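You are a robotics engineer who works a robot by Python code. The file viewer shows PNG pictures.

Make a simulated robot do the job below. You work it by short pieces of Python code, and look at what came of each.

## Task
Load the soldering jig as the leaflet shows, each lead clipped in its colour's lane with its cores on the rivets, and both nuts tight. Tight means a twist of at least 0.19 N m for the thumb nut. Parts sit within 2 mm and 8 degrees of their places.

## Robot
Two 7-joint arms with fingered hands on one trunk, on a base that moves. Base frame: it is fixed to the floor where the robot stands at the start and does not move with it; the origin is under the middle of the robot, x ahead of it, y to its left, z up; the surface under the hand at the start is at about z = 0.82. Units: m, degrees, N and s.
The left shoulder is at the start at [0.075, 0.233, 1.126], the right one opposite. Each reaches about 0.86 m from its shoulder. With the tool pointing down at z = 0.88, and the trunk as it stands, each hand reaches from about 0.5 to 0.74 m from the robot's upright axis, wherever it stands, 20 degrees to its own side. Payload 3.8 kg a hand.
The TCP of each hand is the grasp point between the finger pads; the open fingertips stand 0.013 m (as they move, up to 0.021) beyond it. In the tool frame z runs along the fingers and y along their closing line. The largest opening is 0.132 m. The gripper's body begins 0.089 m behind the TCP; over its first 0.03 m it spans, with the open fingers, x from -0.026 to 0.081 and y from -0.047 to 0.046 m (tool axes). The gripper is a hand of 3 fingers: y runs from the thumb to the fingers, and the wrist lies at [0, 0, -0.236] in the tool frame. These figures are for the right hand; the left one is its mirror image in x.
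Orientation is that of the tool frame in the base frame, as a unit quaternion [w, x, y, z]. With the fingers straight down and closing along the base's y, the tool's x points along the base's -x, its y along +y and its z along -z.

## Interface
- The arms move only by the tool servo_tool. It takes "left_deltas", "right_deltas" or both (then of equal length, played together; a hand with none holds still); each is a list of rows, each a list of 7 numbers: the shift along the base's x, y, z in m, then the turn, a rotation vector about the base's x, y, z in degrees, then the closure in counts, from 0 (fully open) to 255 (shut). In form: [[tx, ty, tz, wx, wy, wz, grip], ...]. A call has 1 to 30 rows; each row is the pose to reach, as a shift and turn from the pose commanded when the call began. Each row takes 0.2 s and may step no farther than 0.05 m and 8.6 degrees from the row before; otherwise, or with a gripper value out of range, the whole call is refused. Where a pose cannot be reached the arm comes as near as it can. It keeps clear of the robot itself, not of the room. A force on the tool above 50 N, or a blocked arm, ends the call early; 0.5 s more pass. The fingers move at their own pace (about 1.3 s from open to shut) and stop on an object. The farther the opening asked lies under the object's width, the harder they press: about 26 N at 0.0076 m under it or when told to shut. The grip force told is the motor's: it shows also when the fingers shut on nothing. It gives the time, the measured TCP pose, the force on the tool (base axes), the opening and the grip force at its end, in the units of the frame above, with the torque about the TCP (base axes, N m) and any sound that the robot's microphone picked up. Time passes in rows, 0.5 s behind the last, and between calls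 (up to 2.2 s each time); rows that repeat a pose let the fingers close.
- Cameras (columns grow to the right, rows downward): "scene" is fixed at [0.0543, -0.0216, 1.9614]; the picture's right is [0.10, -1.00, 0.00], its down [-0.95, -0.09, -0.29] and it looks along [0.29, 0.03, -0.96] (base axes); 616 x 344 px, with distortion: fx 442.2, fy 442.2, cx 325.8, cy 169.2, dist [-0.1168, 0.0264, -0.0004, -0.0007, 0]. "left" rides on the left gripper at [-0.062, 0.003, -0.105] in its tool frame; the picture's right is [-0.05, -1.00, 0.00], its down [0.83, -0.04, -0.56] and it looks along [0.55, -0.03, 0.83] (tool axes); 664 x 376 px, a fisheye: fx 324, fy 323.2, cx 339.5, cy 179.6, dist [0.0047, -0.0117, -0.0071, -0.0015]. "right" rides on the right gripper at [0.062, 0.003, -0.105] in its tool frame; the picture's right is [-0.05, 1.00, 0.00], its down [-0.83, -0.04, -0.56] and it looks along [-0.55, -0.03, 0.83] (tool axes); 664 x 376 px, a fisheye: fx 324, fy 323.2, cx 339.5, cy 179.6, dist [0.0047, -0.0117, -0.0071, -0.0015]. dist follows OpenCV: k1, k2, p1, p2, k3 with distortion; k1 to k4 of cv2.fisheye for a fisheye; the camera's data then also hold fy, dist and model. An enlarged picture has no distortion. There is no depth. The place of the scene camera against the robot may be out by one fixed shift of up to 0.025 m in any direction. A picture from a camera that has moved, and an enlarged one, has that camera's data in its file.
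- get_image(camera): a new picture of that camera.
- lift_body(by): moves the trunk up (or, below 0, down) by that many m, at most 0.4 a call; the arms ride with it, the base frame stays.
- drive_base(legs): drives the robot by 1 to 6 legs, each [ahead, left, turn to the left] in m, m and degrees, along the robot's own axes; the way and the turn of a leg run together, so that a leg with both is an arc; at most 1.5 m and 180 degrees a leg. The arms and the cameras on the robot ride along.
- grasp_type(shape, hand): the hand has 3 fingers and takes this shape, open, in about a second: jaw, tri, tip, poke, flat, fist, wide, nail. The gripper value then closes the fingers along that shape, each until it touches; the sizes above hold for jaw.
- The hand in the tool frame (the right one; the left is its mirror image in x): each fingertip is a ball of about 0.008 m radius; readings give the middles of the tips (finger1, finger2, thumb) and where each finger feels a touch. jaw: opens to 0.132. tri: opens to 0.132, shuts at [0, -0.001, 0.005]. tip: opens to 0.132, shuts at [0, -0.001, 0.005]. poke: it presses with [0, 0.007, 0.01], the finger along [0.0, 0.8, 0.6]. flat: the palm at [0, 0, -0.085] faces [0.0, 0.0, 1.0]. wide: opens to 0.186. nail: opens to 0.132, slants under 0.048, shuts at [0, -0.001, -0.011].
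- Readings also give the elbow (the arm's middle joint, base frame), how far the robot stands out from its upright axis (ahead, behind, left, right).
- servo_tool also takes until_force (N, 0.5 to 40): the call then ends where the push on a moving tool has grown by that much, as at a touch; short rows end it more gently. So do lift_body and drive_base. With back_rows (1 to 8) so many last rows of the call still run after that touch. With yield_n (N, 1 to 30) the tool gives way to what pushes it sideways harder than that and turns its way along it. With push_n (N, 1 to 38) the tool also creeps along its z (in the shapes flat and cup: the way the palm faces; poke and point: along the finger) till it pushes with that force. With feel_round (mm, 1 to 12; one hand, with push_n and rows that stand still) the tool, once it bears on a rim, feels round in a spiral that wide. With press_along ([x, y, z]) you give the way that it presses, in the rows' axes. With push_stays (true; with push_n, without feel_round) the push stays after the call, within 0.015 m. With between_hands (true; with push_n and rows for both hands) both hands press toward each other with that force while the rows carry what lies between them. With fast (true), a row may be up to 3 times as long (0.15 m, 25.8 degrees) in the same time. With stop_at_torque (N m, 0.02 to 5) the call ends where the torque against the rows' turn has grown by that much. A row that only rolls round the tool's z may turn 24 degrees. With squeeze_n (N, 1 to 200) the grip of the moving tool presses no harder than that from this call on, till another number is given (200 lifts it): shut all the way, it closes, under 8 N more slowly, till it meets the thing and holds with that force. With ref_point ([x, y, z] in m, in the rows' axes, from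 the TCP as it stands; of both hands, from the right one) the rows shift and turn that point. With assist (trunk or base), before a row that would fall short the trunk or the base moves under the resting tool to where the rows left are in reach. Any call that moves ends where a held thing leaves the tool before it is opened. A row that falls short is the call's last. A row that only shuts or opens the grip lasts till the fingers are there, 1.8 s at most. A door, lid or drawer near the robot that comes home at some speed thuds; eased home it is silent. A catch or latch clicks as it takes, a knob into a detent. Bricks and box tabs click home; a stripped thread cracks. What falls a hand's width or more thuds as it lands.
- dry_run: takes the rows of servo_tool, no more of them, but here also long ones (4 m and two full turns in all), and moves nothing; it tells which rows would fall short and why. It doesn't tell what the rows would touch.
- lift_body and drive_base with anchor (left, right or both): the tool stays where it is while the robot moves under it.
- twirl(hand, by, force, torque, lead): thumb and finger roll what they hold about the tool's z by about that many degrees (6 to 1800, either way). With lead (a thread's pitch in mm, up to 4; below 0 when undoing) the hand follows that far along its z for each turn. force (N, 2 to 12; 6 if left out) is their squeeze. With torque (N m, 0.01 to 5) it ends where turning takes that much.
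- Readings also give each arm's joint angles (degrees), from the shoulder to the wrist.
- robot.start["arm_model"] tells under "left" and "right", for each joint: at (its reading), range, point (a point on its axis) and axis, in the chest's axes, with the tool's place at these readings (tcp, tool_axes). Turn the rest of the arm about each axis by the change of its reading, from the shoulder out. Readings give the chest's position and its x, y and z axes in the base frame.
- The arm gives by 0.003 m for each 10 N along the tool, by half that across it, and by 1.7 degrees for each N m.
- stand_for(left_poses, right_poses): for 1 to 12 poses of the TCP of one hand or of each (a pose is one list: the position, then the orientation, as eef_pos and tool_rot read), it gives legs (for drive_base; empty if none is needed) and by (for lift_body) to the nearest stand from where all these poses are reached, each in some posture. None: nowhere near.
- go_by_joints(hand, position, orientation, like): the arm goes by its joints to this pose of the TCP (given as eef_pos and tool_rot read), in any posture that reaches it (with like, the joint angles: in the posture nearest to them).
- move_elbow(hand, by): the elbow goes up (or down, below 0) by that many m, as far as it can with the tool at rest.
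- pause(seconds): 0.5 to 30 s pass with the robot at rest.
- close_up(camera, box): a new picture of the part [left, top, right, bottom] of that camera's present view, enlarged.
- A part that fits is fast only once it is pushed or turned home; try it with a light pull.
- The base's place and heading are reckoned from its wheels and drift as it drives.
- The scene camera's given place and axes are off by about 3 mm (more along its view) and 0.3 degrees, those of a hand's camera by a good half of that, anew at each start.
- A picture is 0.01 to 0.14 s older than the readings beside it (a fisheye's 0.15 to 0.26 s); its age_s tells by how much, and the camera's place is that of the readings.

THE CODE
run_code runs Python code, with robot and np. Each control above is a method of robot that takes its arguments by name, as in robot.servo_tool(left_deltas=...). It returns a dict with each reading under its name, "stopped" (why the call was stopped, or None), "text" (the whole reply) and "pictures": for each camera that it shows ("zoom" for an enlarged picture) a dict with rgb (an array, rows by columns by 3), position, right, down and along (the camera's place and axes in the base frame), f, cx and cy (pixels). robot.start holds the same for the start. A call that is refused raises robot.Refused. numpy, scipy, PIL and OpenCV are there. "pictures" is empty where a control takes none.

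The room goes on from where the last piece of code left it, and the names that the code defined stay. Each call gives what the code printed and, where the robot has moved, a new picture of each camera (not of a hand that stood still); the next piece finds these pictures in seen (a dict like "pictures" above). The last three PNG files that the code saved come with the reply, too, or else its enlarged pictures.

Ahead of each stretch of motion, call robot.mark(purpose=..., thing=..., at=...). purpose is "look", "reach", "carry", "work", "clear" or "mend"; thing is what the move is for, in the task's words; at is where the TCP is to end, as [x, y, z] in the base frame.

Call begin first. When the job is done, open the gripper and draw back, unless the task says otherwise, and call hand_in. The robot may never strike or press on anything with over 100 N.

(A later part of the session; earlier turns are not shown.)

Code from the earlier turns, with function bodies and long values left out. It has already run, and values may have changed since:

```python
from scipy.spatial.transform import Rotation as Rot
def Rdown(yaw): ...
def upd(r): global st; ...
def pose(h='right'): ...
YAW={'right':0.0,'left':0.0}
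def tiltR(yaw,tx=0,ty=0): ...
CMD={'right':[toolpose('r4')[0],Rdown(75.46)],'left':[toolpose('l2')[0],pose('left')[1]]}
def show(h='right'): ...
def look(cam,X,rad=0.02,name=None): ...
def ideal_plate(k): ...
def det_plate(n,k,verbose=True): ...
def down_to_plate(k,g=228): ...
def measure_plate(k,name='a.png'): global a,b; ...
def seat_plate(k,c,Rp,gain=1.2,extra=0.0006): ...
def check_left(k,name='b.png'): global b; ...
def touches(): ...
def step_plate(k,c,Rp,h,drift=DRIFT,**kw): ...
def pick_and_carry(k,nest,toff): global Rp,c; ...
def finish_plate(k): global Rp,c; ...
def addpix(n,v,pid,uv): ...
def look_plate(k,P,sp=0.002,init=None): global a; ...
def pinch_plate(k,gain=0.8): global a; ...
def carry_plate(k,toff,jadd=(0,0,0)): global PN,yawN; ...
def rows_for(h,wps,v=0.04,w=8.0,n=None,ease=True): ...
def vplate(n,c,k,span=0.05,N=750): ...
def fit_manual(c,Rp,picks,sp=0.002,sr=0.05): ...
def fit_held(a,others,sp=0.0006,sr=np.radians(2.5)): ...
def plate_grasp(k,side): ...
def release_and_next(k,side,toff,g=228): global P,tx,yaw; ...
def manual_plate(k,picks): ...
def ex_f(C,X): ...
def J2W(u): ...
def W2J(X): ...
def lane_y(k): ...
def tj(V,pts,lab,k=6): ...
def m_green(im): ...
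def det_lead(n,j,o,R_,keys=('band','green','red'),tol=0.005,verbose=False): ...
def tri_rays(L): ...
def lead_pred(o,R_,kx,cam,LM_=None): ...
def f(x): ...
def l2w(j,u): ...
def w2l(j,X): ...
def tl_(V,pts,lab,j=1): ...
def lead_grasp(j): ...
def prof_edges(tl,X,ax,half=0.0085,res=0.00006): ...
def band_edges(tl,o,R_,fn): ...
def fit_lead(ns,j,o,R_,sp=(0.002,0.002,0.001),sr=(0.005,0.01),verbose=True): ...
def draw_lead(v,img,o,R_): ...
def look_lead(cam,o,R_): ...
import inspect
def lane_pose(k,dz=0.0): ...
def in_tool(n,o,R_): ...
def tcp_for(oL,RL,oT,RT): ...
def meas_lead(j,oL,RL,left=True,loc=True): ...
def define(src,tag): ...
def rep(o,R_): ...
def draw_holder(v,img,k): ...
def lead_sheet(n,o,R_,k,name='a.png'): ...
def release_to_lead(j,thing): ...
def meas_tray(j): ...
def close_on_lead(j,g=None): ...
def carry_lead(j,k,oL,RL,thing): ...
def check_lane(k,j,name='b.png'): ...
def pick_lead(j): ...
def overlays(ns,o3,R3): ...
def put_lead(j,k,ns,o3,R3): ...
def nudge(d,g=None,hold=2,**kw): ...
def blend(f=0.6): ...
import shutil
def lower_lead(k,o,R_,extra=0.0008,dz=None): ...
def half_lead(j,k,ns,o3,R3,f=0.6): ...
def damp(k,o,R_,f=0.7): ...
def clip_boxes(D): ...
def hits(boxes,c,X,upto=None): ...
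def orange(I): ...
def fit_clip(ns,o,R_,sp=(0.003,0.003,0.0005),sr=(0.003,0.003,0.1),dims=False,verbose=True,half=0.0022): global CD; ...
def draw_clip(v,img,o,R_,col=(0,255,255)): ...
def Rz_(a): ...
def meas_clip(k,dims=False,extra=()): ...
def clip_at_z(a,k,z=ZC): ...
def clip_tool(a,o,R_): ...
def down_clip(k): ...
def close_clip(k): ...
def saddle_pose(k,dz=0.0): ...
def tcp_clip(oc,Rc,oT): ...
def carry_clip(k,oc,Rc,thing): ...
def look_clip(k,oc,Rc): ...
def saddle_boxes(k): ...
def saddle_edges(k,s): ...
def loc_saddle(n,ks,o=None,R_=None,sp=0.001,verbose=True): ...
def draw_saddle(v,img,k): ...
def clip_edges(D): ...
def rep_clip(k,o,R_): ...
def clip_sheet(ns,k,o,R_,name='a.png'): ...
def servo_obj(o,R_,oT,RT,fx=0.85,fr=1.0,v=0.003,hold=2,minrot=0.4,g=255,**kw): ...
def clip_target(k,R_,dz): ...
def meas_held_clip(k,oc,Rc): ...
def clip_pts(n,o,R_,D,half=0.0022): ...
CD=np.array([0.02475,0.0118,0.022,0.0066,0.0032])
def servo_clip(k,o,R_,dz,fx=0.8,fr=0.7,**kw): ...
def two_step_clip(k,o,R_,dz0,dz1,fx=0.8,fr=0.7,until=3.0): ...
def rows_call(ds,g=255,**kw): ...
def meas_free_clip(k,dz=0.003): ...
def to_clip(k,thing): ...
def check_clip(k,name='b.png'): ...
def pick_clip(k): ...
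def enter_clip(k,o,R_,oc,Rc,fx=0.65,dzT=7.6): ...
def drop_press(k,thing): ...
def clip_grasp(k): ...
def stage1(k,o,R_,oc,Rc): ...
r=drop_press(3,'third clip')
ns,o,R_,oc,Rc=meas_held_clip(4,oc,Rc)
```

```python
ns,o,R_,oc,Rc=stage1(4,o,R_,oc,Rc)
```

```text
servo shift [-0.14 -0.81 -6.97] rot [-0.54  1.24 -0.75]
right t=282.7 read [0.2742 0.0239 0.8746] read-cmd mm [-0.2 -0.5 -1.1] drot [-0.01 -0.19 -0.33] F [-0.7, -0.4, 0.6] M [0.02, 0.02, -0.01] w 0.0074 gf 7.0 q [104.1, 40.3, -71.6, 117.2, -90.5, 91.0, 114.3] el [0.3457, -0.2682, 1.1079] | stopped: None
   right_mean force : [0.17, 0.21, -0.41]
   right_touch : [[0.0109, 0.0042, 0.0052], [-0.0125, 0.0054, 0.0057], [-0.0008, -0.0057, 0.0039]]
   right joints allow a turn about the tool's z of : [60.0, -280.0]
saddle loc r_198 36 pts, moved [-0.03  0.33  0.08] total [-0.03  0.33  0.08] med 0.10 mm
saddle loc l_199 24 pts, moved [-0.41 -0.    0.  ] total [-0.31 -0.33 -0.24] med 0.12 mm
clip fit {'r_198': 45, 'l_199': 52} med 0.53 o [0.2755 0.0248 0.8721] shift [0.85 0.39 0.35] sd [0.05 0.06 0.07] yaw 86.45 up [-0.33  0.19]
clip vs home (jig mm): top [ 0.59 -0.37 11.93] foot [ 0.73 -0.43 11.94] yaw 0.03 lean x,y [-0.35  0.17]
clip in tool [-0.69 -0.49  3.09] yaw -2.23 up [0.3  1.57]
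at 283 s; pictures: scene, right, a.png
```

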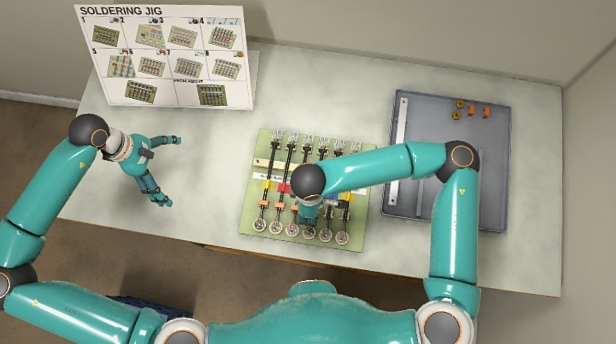

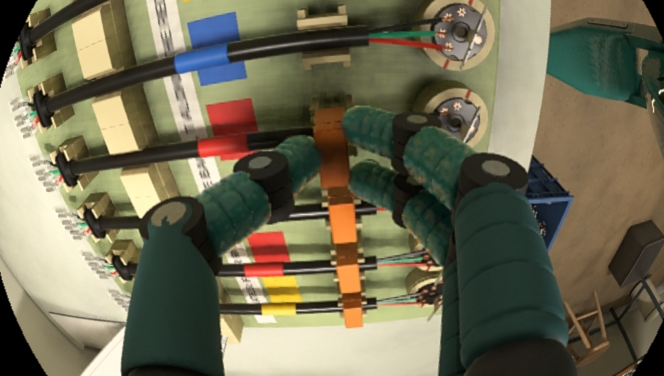

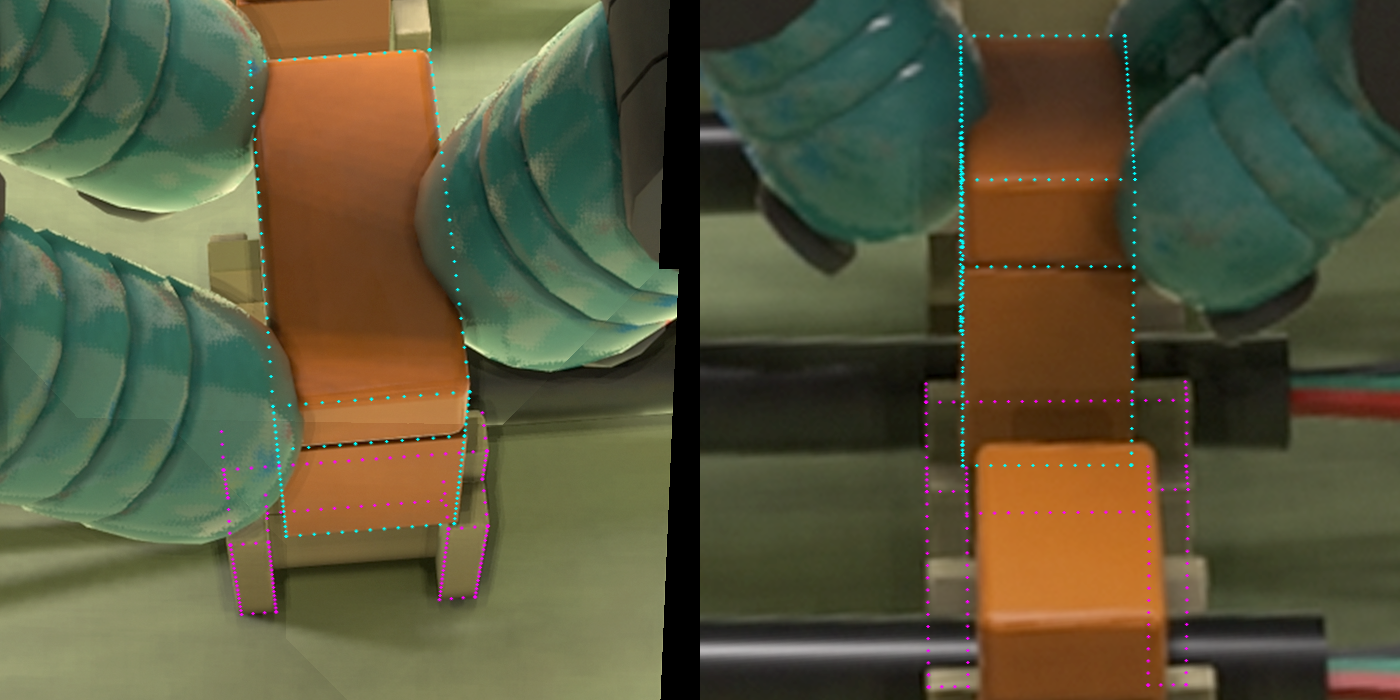

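```python
define(inspect.getsource(enter_clip).replace("zs=[0,min(free,0.8)]","zs=[0,0,min(free,0.8)]"),'enter_clip')
ns,o,R_,oc,Rc=enter_clip(4,o,R_,oc,Rc,fx=0.85,dzT=7.0)
```

```text
right t=284.7 read [0.2755 0.025  0.8715] read-cmd mm [1.7 0.4 0.7] drot [-0.02 -0.35 -0.34] F [0.0, -0.9, 1.0] M [-0.02, -0.02, 0.02] w 0.0073 gf 7.1 q [103.9, 40.1, -71.8, 117.2, -90.8, 90.9, 114.3] el [0.3468, -0.264, 1.106] | stopped: stopped in row 8 (right hand): the force on the tool changed by as much as was asked; the commanded pose now lies on the row's line, as far along as the tool got
   right_touch : [[0.0109, 0.005, 0.0052], [-0.0115, 0.0064, 0.0055], [0.0004, -0.006, 0.004]]
   right joints allow a turn about the tool's z of : [50.0, -280.0]
   stopped in row 8 (right hand) : the force on the tool changed by as much as was asked; the commanded pose now lies on the row's line, as far along as the tool got
saddle loc r_200 39 pts, moved [-0.33  0.25  0.05] total [-0.33  0.25  0.05] med 0.08 mm
saddle loc l_201 23 pts, moved [-0.5   0.01 -0.24] total [-0.41 -0.32 -0.48] med 0.13 mm
clip fit {'r_200': 43, 'l_201': 47} med 0.75 o [0.2751 0.0253 0.8705] shift [-0.91 -0.36  2.08] sd [0.05 0.06 0.07] yaw 86.41 up [-0.99  0.01]
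clip vs home (jig mm): top [ 0.18  0.08 10.29] foot [ 0.56  0.1  10.29] yaw -0.01 lean x,y [-0.99 -0.05]
clip in tool [-0.12 -0.31  1.68] yaw -2.16 up [0.5  2.23]
at 285 s; pictures: scene, a.png
```

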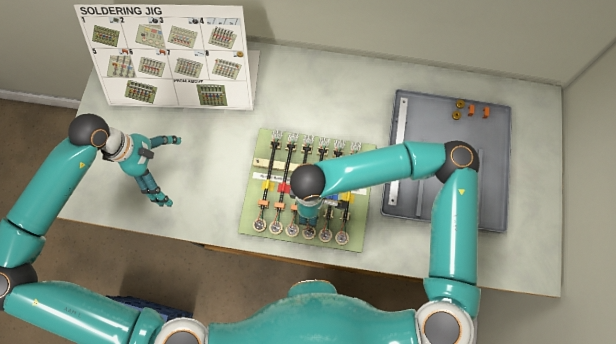

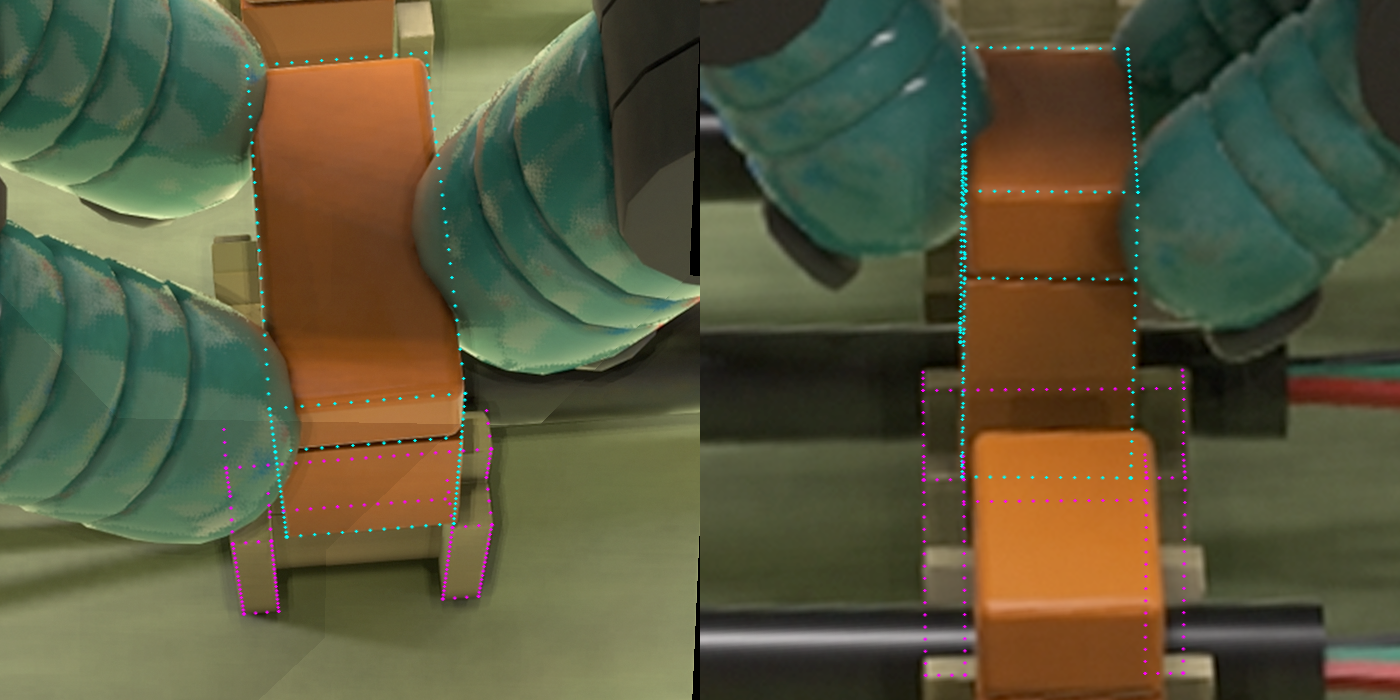

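```python
def retry(k,dx,oc,Rc):
    r=rows_call([[dx/2,0,1.3],[dx,0,1.3],[dx,0,1.0],[dx,0,0],[dx,0,-1.2],[dx,0,-2.3],[dx,0,-2.8],[dx,0,-2.8],[dx,0,-2.8]],until_force=4.5)
    return meas_held_clip(k,oc,Rc)
ns,o,R_,oc,Rc=retry(4,-0.6,oc,Rc)
```

```text
right t=286.8 read [0.2747 0.0252 0.8711] read-cmd mm [1.5 0.6 2.4] drot [-0.02 -0.35 -0.34] F [-0.3, 0.2, 1.9] M [0.0, -0.03, 0.01] w 0.0085 gf 7.0 q [103.8, 40.0, -71.8, 117.3, -91.0, 90.9, 114.4] el [0.3472, -0.2627, 1.1053] | stopped: stopped in row 8 (right hand): the force on the tool changed by as much as was asked; the commanded pose now lies on the row's line, as far along as the tool got
   right_touch : [[0.0115, 0.0053, 0.0048], [-0.0119, 0.0064, 0.0052], [0.0004, -0.0063, 0.0039]]
   right joints allow a turn about the tool's z of : [50.0, -280.0]
   stopped in row 8 (right hand) : the force on the tool changed by as much as was asked; the commanded pose now lies on the row's line, as far along as the tool got
saddle loc r_202 38 pts, moved [-0.32  0.16  0.03] total [-0.32  0.16  0.03] med 0.07 mm
saddle loc l_203 25 pts, moved [-0.25  0.01 -0.05] total [-0.16 -0.31 -0.3 ] med 0.21 mm
clip fit {'r_202': 43, 'l_203': 35} med 0.59 o [0.2746 0.0252 0.8706] shift [-0.36 -0.11  1.15] sd [0.05 0.07 0.08] yaw 86.64 up [-2.14  0.1 ]
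clip vs home (jig mm): top [-0.26 -0.03 10.39] foot [ 0.56 -0.02 10.4 ] yaw 0.22 lean x,y [-2.15 -0.03]
clip in tool [-0.11 -0.27  1.1 ] yaw -2.40 up [0.46 3.31]
at 287 s; pictures: scene, a.png
```

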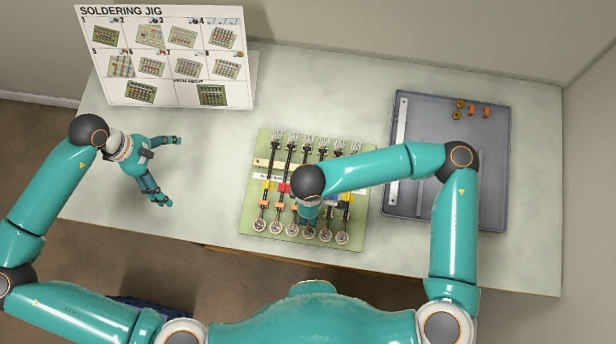

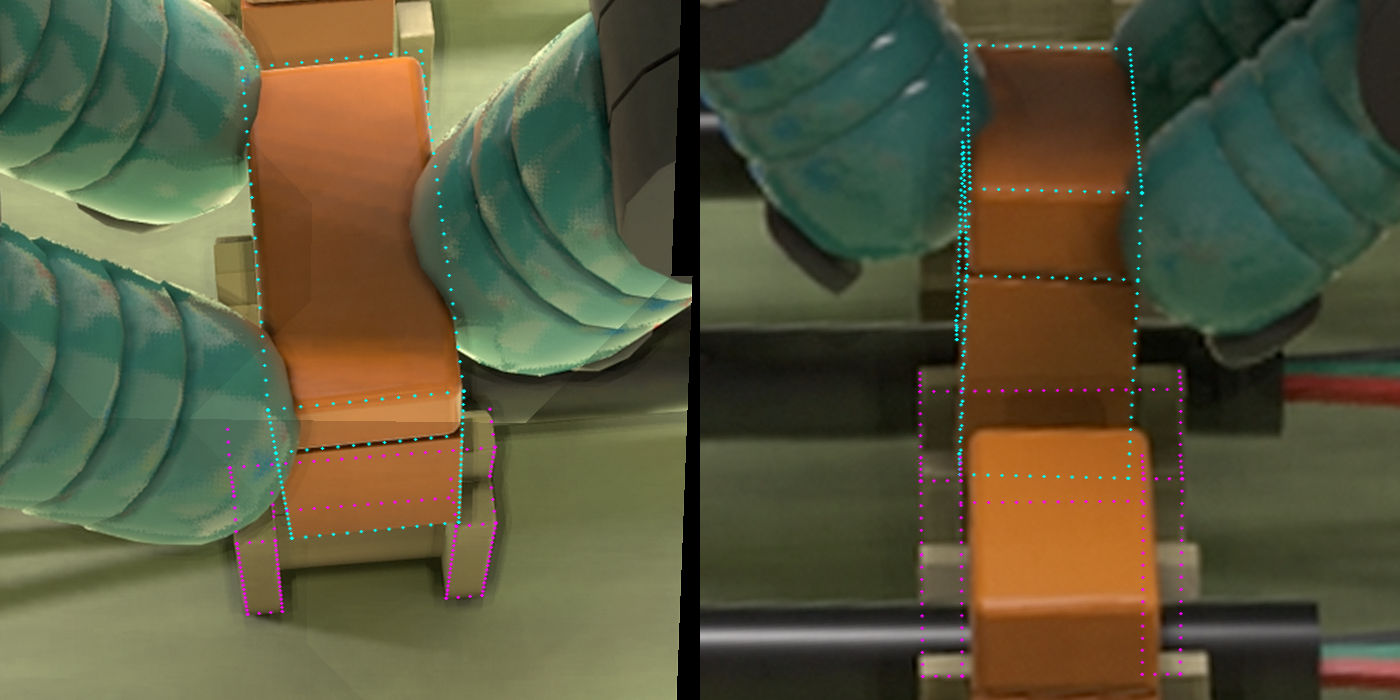

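```python
robot.mark(purpose='mend',thing='fourth clip',at=[float(x) for x in CMD['right'][0]-[0,0,0.002]])
oT,RT=clip_target(4,R_,0.0130); foot=o-R_[:,2]*CD[2]; oT=oT-[0,0,CD[2]]
rv=Rot.from_matrix(RT@R_.T).as_rotvec(degrees=True)*[0,0.7,0]; D=Rot.from_rotvec(rv,degrees=True); p,Rc_=CMD['right']
Pn=foot+(oT-foot)*[0.9,0,1]+D.apply(p-foot); t=(Rdown(YAW['right']).inv()*D*Rc_).as_rotvec(degrees=True); print((Pn-p)*1e3,rv)
row=rows_for('right',[(Pn,YAW['right'],255,t[0],t[1])],0.01,8.0)[0][-1]
r=upd(robot.servo_tool(right_deltas=[[0,0,0.0027,0,0,0,255],[0,0,0.0027,0,0,0,255],row,row,row])); CMD['right']=[Pn,tiltR(YAW['right'],t[0],t[1])]; show()
ns,o,R_,oc,Rc=meas_held_clip(4,oc,Rc)
```

```text
[0.086  0.     2.6502] [ 0.      1.5009 -0.    ]
right t=287.8 read [0.2744 0.0237 0.8739] read-cmd mm [ 1.1 -0.9  0.1] drot [-0.04 -0.02 -0.33] F [0.0, -0.3, -0.7] M [0.02, 0.0, 0.01] w 0.0087 gf 7.0 q [103.7, 40.1, -71.3, 116.2, -89.4, 91.0, 113.2] el [0.3451, -0.267, 1.1029] | stopped: None
saddle loc r_204 36 pts, moved [0.49 0.61 0.19] total [0.49 0.61 0.19] med 0.14 mm
saddle loc l_205 25 pts, moved [-0.71  0.01 -0.02] total [-0.61 -0.32 -0.26] med 0.10 mm
clip fit {'r_204': 54, 'l_205': 57} med 0.55 o [0.2752 0.0255 0.872 ] shift [ 0.53  1.77 -0.78] sd [0.04 0.06 0.07] yaw 87.11 up [1.26 2.15]
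clip vs home (jig mm): top [ 0.24  0.37 11.83] foot [-0.19 -0.49 11.85] yaw 0.69 lean x,y [1.12 2.23]
clip in tool [-0.77 -0.49  2.68] yaw -2.81 up [-1.51  1.67]
at 288 s; pictures: scene, a.png
```

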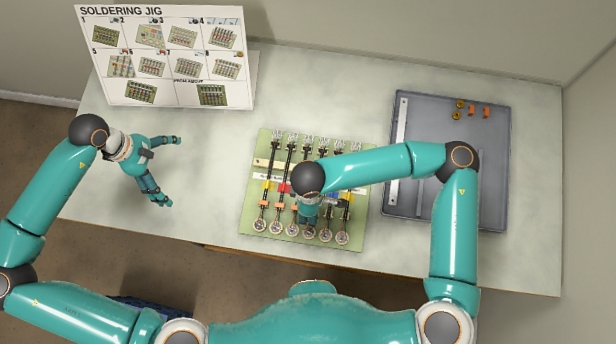

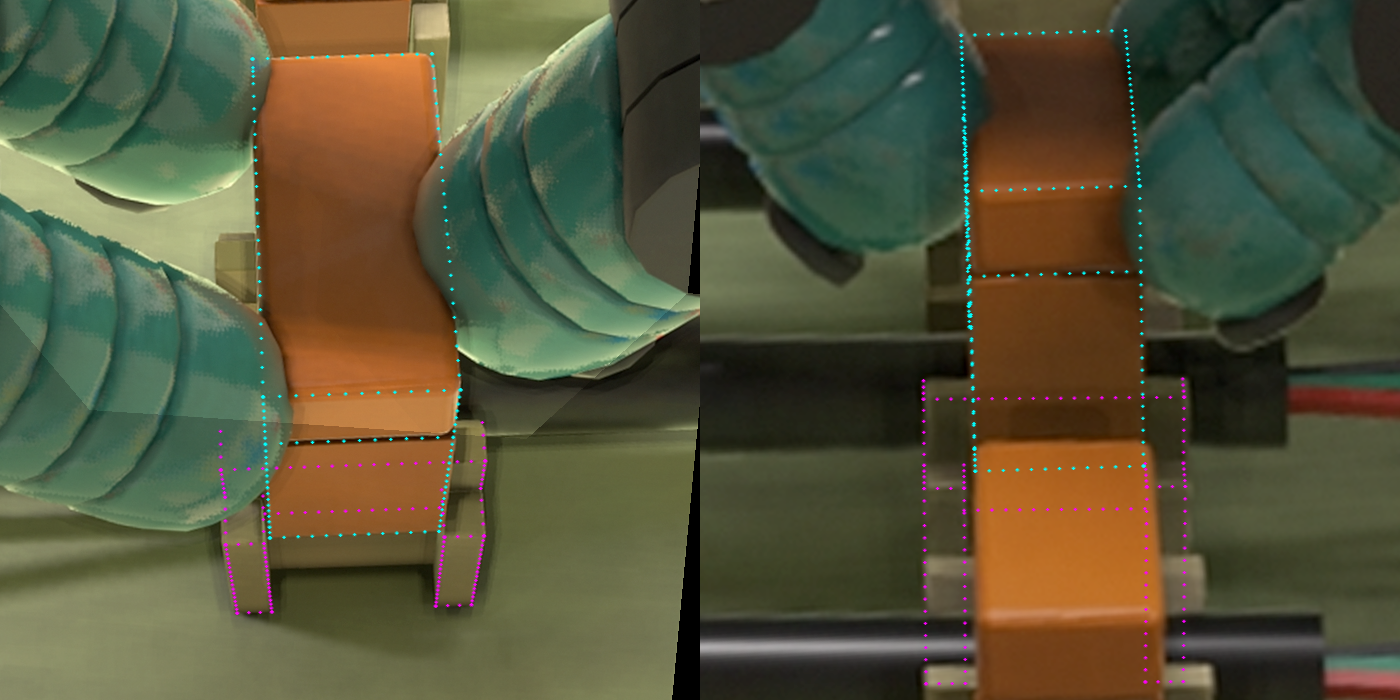

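```python
robot.mark(purpose='carry',thing='fourth clip',at=[float(x) for x in CMD['right'][0]-[0,0,0.0045]])
r=rows_call([[0,0,-1.2],[0,0,-2.4],[0,0,-3.5],[0,0,-4.5],[0,0,-4.5],[0,0,-4.5]],until_force=3.0)
ns,o,R_,oc,Rc=meas_held_clip(4,oc,Rc)
```

```text
right t=289.2 read [0.2736 0.0271 0.8692] read-cmd mm [ 0.3  2.5 -0.1] drot [-0.04 -0.01 -0.5 ] F [-0.4, -0.5, -0.9] M [0.0, 0.03, 0.02] w 0.0082 gf 6.9 q [103.2, 40.0, -71.6, 116.1, -90.0, 90.8, 113.1] el [0.3451, -0.2649, 1.1011] | stopped: None
   right_mean force : [0.21, -0.08, 0.08]
   right_touch : [[0.0115, 0.0043, 0.0053], [-0.0121, 0.0058, 0.0051], [0.0003, -0.0059, 0.0029]]
   right joints allow a turn about the tool's z of : [60.0, -280.0]
saddle loc r_206 34 pts, moved [ 0.63 -1.   -0.45] total [ 0.63 -1.   -0.45] med 0.09 mm
saddle loc l_207 23 pts, moved [-0.52  0.01 -0.04] total [-0.43 -0.31 -0.28] med 0.13 mm
clip fit {'r_206': 44, 'l_207': 52} med 0.54 o [0.2749 0.0254 0.8674] shift [ 0.82 -2.43  0.88] sd [0.04 0.07 0.08] yaw 86.68 up [0.09 0.91]
clip vs home (jig mm): top [-0.05  0.18  7.18] foot [-0.06 -0.17  7.19] yaw 0.26 lean x,y [0.03 0.91]
clip in tool [-0.38 -0.38  2.02] yaw -2.37 up [-0.19  2.74]
at 289 s; pictures: scene, right, a.png
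```

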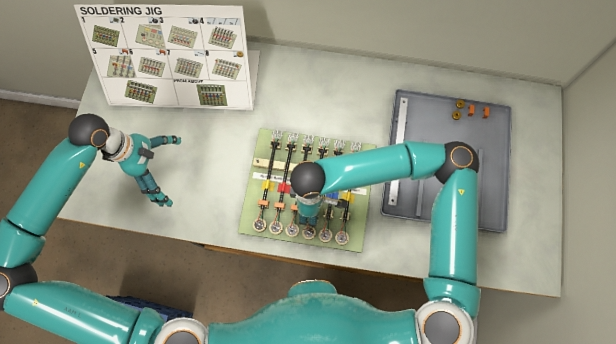

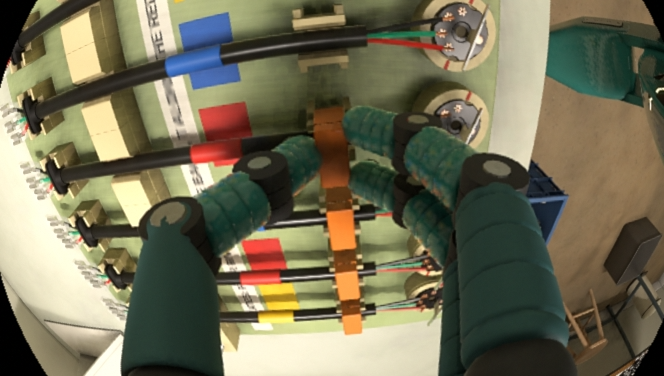

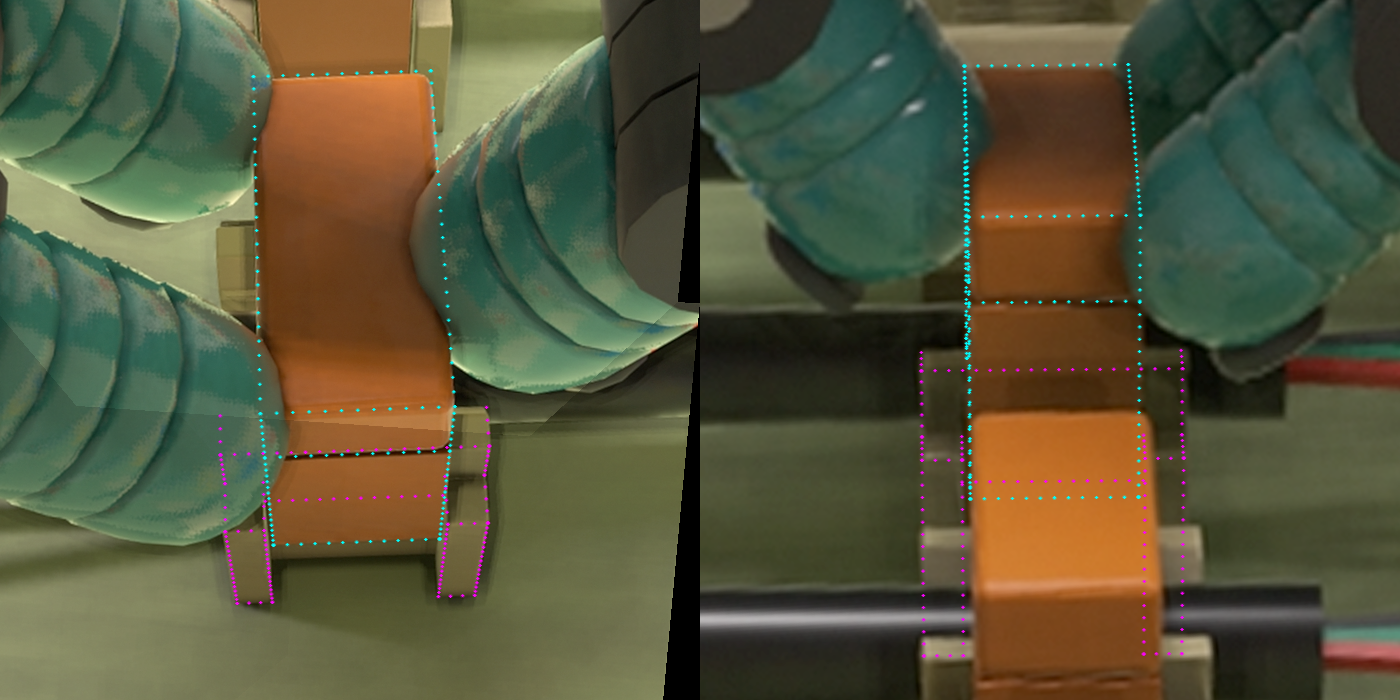

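```python
r=drop_press(4,'fourth clip'); assert 'snap' in str(r.get('heard'))
a=to_clip(5,'fifth clip'); check_clip(4)
```

```text
right t=290.2 read [0.2735 0.0271 0.8692] read-cmd mm [ 0.2  2.5 -0.1] drot [-0.04 -0.01 -0.5 ] F [-0.1, -0.2, 0.0] M [-0.02, 0.01, 0.02] w 0.015 gf 0.0 q [103.2, 40.0, -71.6, 116.1, -90.0, 90.8, 113.1] el [0.3451, -0.2649, 1.1011] | stopped: None
   right_mean force : [-0.02, 0.11, -0.12]
   right joints allow a turn about the tool's z of : [60.0, -280.0]
   tips [[0.0124, 0.0158, 0.0062], [-0.0113, 0.0168, 0.0059], [-0.0001, -0.0169, 0.0042]]
saddle loc r_208 32 pts, moved [ 0.67 -0.75 -1.1 ] total [ 0.67 -0.75 -1.1 ] med 0.09 mm
saddle loc l_209 25 pts, moved [-0.37  0.   -0.01] total [-0.28 -0.32 -0.25] med 0.16 mm
clip fit {'r_208': 62, 'l_209': 56} med 0.51 o [0.2749 0.0252 0.8606] shift [-0.01 -0.    0.44] sd [0.03 0.08 0.09] yaw 85.93 up [0.33 0.04]
clip vs home (jig mm): top [-0.01 -0.    0.44] foot [-0.14 -0.03  0.44] yaw -0.49 lean x,y [0.33 0.06]
clip in tool [-0.03 -0.75  8.11] yaw -1.66 up [0.64 2.41]
right t=292.3 read [0.2749 0.0257 0.879 ] read-cmd mm [1.3 1.1 0.5] drot [-0.25 -0.07 -0.32] F [-0.6, -0.1, 0.6] M [0.0, -0.02, 0.01] w 0.0 gf 6.5 q [104.5, 40.5, -71.3, 118.2, -91.1, 91.2, 112.8] el [0.3466, -0.2657, 1.1066] | stopped: None
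   right joints allow a turn about the tool's z of : [60.0, -280.0]
right t=294.4 read [0.2747 0.0247 0.8747] read-cmd mm [ 1.1  0.1 12.2] drot [-0.01 -0.16 -0.48] F [-0.1, 0.0, 2.1] M [-0.03, 0.01, 0.02] w 0.0 gf 7.3 q [104.0, 40.3, -71.7, 118.4, -92.0, 91.0, 113.0] el [0.349, -0.2651, 1.104] | stopped: stopped in row 8 (right hand): the force on the tool changed by as much as was asked; the commanded pose now lies on the row's line, as far along as the tool got
   right joints allow a turn about the tool's z of : [60.0, -280.0]
   heard : snap
   stopped in row 8 (right hand) : the force on the tool changed by as much as was asked; the commanded pose now lies on the row's line, as far along as the tool got
[ 0.5948 -0.4259  0.8493] 176.0545926912439
right t=298.5 read [ 0.5958 -0.4263  0.8763] read-cmd mm [ 1.  -0.4 -1. ] drot [-0.13 -0.34 -0.51] F [-0.8, 1.2, -0.7] M [-0.01, -0.02, 0.04] w 0.0195 gf 0.0 q [93.2, 67.3, -63.8, 41.3, -90.8, 90.6, -82.3] el [0.2955, -0.418, 1.1135] | stopped: None
   right_mean force : [0.01, -0.2, -0.16]
   right joints allow a turn about the tool's z of : [250.0, -90.0]
clip fit {'r_210': 93} med 0.31 o [ 0.5953 -0.4245  0.8469] shift [ 0.45  0.84 -0.83] sd [0.14 0.03 0.34] yaw -3.60 up [0.1  0.12]
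clip in tool [-0.37 -1.51 30.07] yaw 0.17
clip fit {'r_210': 93} med 0.32 o [ 0.5953 -0.4245  0.8469] shift [ 0.47  0.84 -0.09] sd [0.09 0.03 0.19] yaw -3.60 up [0.1  0.11]
at 299 s; pictures: scene, right, a.png, b.png
```

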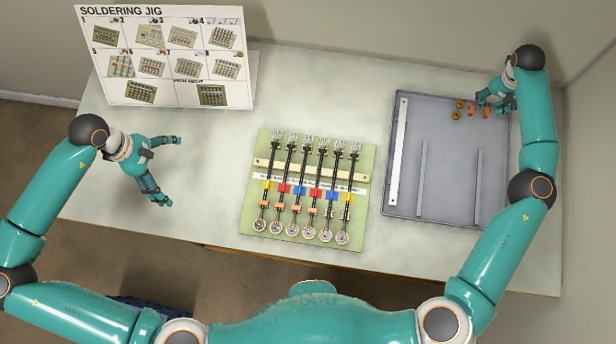

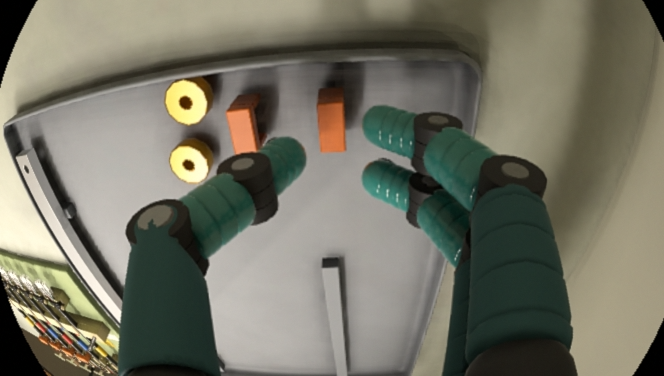

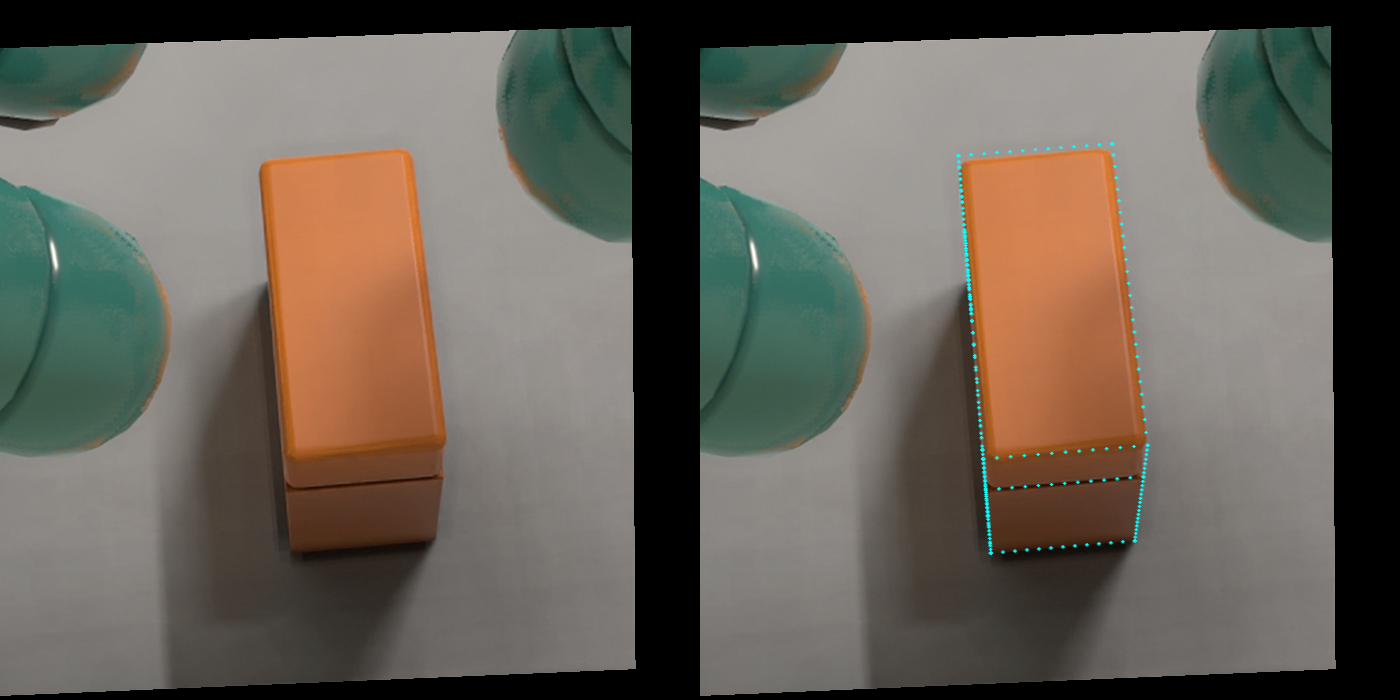

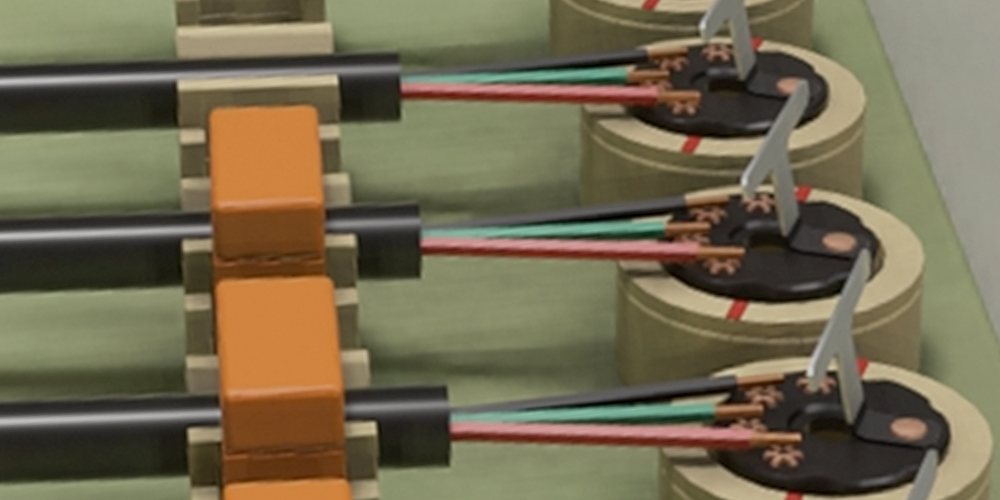

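```python
nutB=look('right',np.array([[0.580,-0.343,0.835],[0.615,-0.354,0.835]]),0.018)
oc,Rc=pick_clip(5)
carry_clip(5,oc,Rc,'fifth clip')
ns,o,R_,oc,Rc=meas_held_clip(5,oc,Rc)
```

```text
right t=300.0 read [ 0.5964 -0.4246  0.8488] read-cmd mm [1.2 0.4 0.3] drot [-0.13 -0.34 -0.17] F [-0.1, 0.7, -0.5] M [-0.02, 0.06, -0.03] w 0.0195 gf 0.2 q [90.4, 66.1, -63.8, 40.8, -90.6, 87.5, -82.4] el [0.2964, -0.4184, 1.0993] | stopped: None
   right_mean force : [-0.01, -0.16, -0.08]
   right joints allow a turn about the tool's z of : [250.0, -90.0]
clip fit {'r_213': 98} med 0.34 o [ 0.5953 -0.4244  0.8474] shift [0.07 0.16 0.42] sd [0.14 0.03 0.25] yaw -3.28 up [0.18 0.38]
clip in tool [-0.6  -0.75  0.73] yaw -0.15 up [-0.21 -0.24]
right t=301.2 read [ 0.5964 -0.4248  0.8489] read-cmd mm [1.2 0.2 0.4] drot [-0.13 -0.34 -0.17] F [-0.2, 0.0, -0.3] M [0.01, 0.02, 0.01] w 0.0086 gf 7.1 q [90.4, 66.1, -63.8, 40.8, -90.6, 87.5, -82.4] el [0.2964, -0.4184, 1.0993] | stopped: None
   right_mean force : [-0.11, 0.17, 0.17]
   right_touch : [[0.0105, 0.005, 0.0057], [-0.012, 0.006, 0.0053], [0.0005, -0.0055, 0.004]]
   right joints allow a turn about the tool's z of : [250.0, -90.0]
   tips [[0.0128, 0.0108, 0.0043], [-0.0122, 0.0116, 0.0042], [-0.0007, -0.0124, 0.0041]]
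clip fit {'r_214': 59} med 0.53 o [ 0.5953 -0.4246  0.8477] shift [-0.01 -0.18  0.33] sd [0.16 0.06 0.29] yaw -1.67 up [ 0.72 -0.32]
clip in tool [-0.57 -0.72  0.55] yaw -1.78 up [0.38 0.43]
clip heading at hover 86.41948916191181 [ 0.2715 -0.0172  0.8812]
right t=305.5 read [ 0.2749 -0.0165  0.8806] read-cmd mm [ 3.4  0.7 -0.6] drot [-0.18 -0.48 -0.42] F [-0.5, 0.3, 0.4] M [0.03, -0.01, 0.04] w 0.0081 gf 7.2 q [102.2, 48.2, -69.8, 125.4, -90.7, 90.9, 113.5] el [0.3409, -0.3109, 1.1126] | stopped: None
   right_mean force : [0.12, 0.07, -0.29]
   right_touch : [[0.0108, 0.0041, 0.0047], [-0.0122, 0.0057, 0.0056], [0.0, -0.0069, 0.0034]]
   right joints allow a turn about the tool's z of : [60.0, -280.0]
saddle loc r_215 42 pts, moved [-0.05 -0.49 -0.22] total [-0.05 -0.49 -0.22] med 0.08 mm
saddle loc l_216 29 pts, moved [-0.47  0.01 -0.06] total [-0.37 -0.31 -0.3 ] med 0.15 mm
clip fit {'r_215': 73, 'l_216': 32} med 0.42 o [ 0.2752 -0.0168  0.8801] shift [-0.51 -0.76  0.07] sd [0.04 0.07 0.11] yaw -92.60 up [-0.64  0.63]
clip vs home (jig mm): top [ 2.88  0.18 19.94] foot [ 3.14 -0.05 19.94] yaw 0.98 lean x,y [-0.68  0.59]
clip in tool [-0.74 -0.65  0.59] yaw -2.34 up [-1.09  0.81]
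at 306 s; pictures: scene, right, a.png
```

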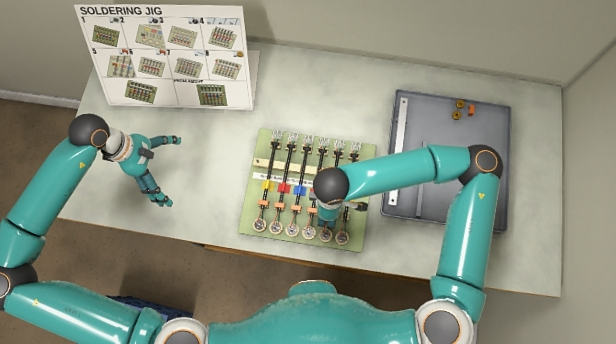

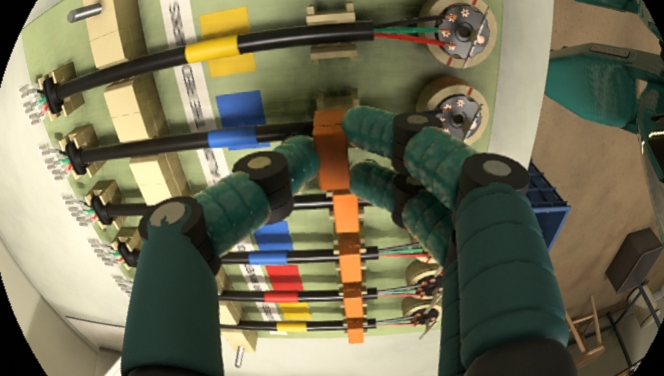

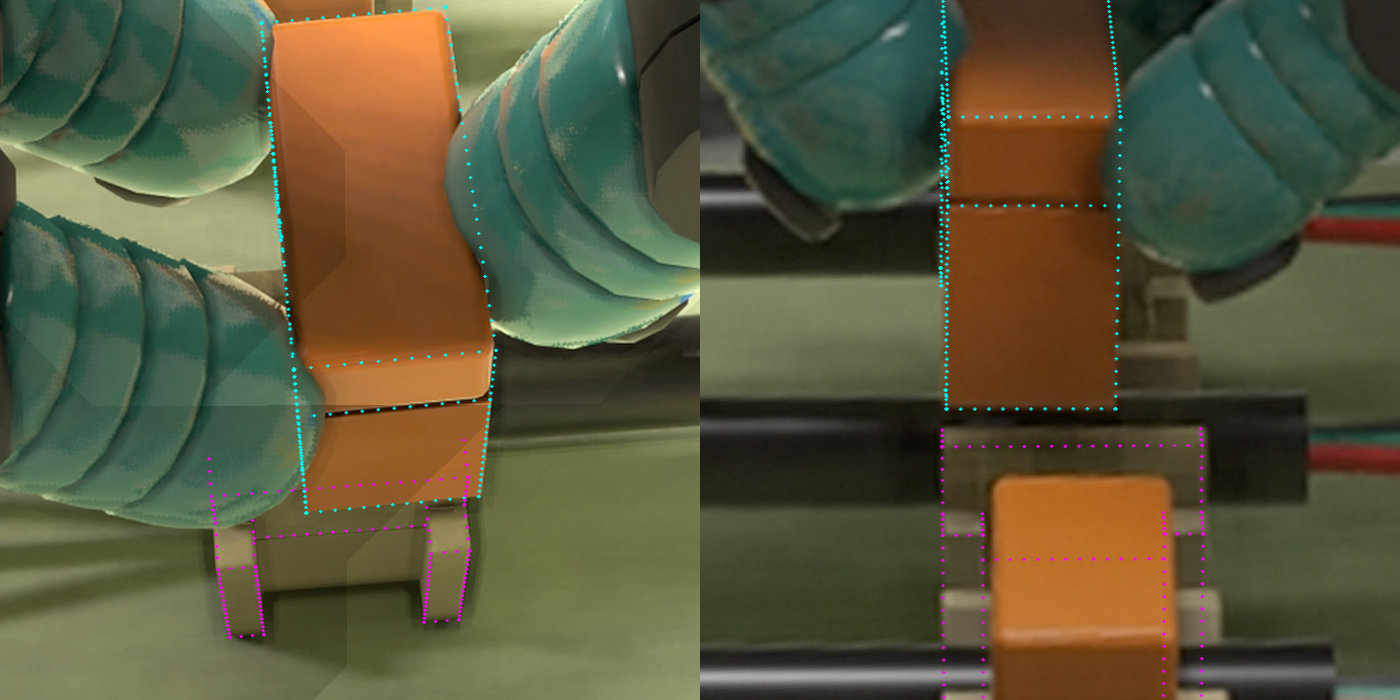

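```python
def stage1(k,o,R_,oc,Rc,w=(0.4,0.3,0.5),dz=0.0135):
    e=pose('right')[0]-CMD['right'][0]
    two_step_clip(k,o-e*np.array(w),R_,0.0185,dz,fr=0.8)
    return meas_held_clip(k,oc,Rc)
ns,o,R_,oc,Rc=stage1(5,o,R_,oc,Rc)
```

```text
servo shift [-1.22  0.21 -6.73] rot [ 0.51  0.51 -0.79]
right t=306.9 read [ 0.271  -0.0169  0.8739] read-cmd mm [ 0.7  0.1 -0.6] drot [-0.03  0.08 -0.72] F [-0.2, -0.2, 1.0] M [0.02, 0.0, 0.0] w 0.008 gf 7.0 q [101.5, 47.8, -70.3, 125.4, -91.4, 90.5, 114.2] el [0.3399, -0.3094, 1.1057] | stopped: None
   right_mean force : [0.06, -0.74, -0.58]
   right_touch : [[0.0102, 0.0045, 0.0049], [-0.0124, 0.0059, 0.0059], [-0.0005, -0.0073, 0.0037]]
   right joints allow a turn about the tool's z of : [50.0, -280.0]
saddle loc r_217 34 pts, moved [ 0.12 -0.13 -0.17] total [ 0.12 -0.13 -0.17] med 0.06 mm
saddle loc l_218 23 pts, moved [-0.55  0.   -0.01] total [-0.46 -0.32 -0.25] med 0.05 mm
clip fit {'r_217': 74, 'l_218': 47} med 0.66 o [ 0.2722 -0.0163  0.8728] shift [ 0.52 -0.06 -0.55] sd [0.04 0.07 0.08] yaw -93.32 up [-0.16  0.87]
clip vs home (jig mm): top [-0.07  0.47 12.57] foot [ 0.02  0.14 12.57] yaw 0.26 lean x,y [-0.21  0.86]
clip in tool [-0.71 -0.63  0.61] yaw -2.11 up [-1.22  0.78]
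at 307 s; pictures: scene, right, a.png
```

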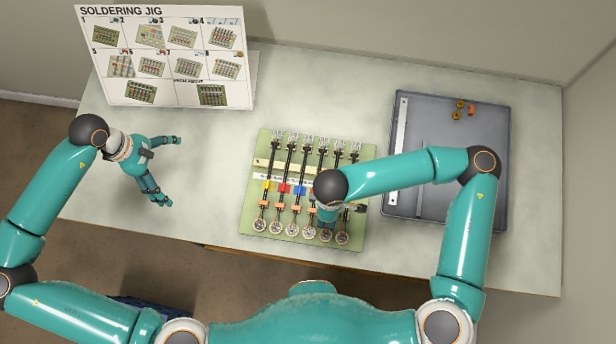

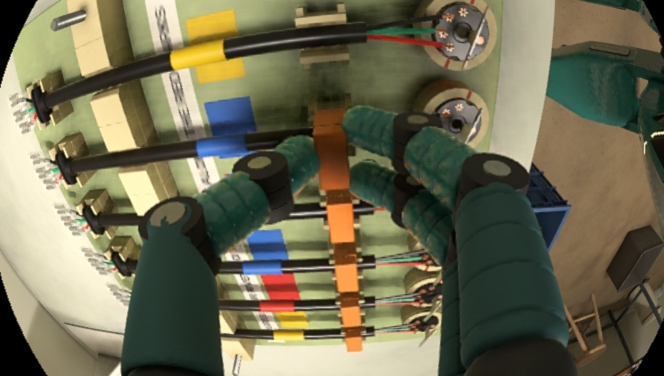

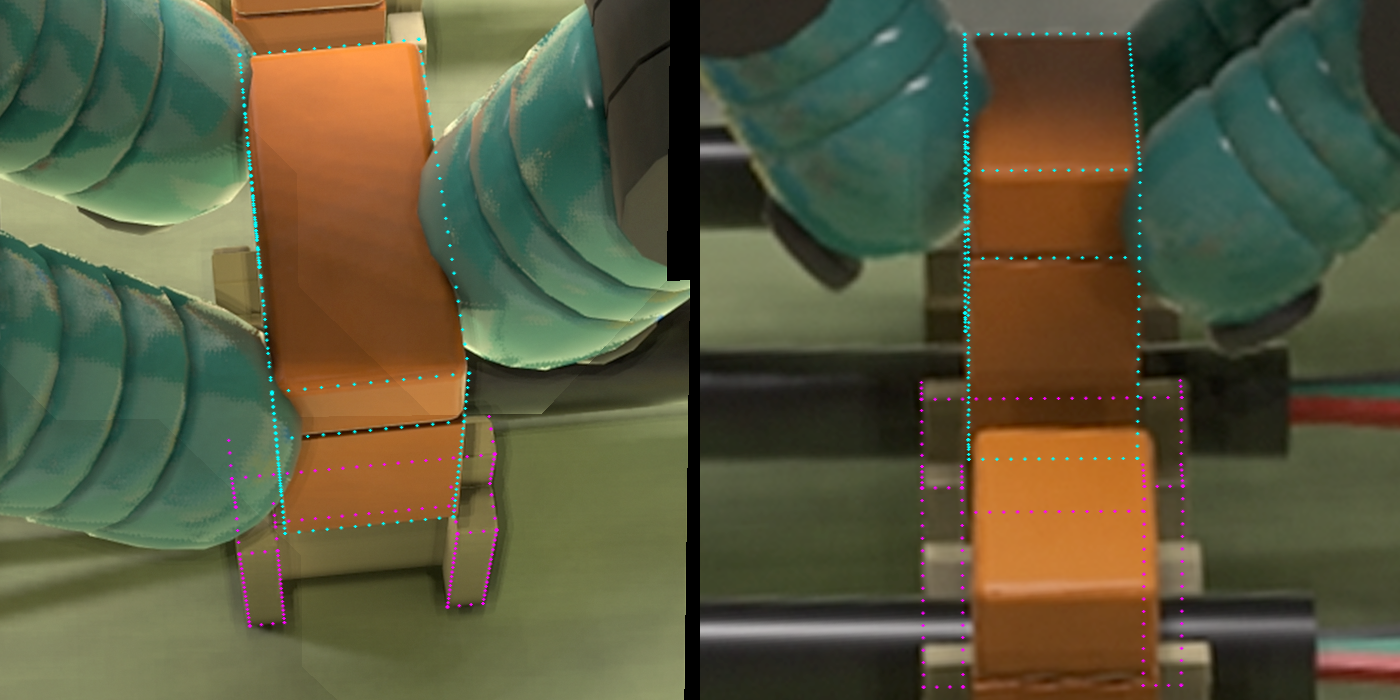

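```python
r=rows_call([[0,0,-1.2],[0,0,-2.4],[0,0,-3.5],[0,0,-4.6],[0,0,-4.6],[0,0,-4.6]],until_force=3.0)
ns,o,R_,oc,Rc=meas_held_clip(5,oc,Rc)
```

```text
right t=308.4 read [ 0.2717 -0.0158  0.869 ] read-cmd mm [ 1.4  1.2 -0.9] drot [-0.03  0.08 -0.72] F [0.1, -1.9, -0.3] M [-0.07, 0.02, -0.01] w 0.0077 gf 7.4 q [101.1, 47.5, -70.7, 125.2, -92.0, 90.3, 114.2] el [0.3448, -0.3087, 1.1032] | stopped: None
   right_mean force : [-0.05, -1.42, 0.68]
   right_touch : [[0.0111, 0.0053, 0.0047], [-0.0119, 0.0063, 0.0054], [-0.0006, -0.0069, 0.0034]]
   right joints allow a turn about the tool's z of : [60.0, -280.0]
saddle loc r_219 34 pts, moved [0.02 0.43 0.07] total [0.02 0.43 0.07] med 0.08 mm
saddle loc l_220 25 pts, moved [-0.59  0.01 -0.13] total [-0.49 -0.32 -0.37] med 0.12 mm
clip fit {'r_219': 51, 'l_220': 32} med 0.57 o [ 0.2719 -0.0158  0.8685] shift [-0.46 -0.6   0.06] sd [0.04 0.08 0.1 ] yaw -93.34 up [-0.68  3.51]
clip vs home (jig mm): top [-0.4   0.97  8.27] foot [-0.06 -0.36  8.31] yaw 0.24 lean x,y [-0.89  3.46]
clip in tool [-0.6  -0.55  0.53] yaw -2.02 up [-3.77  1.58]
at 308 s; pictures: scene, right, a.png
```

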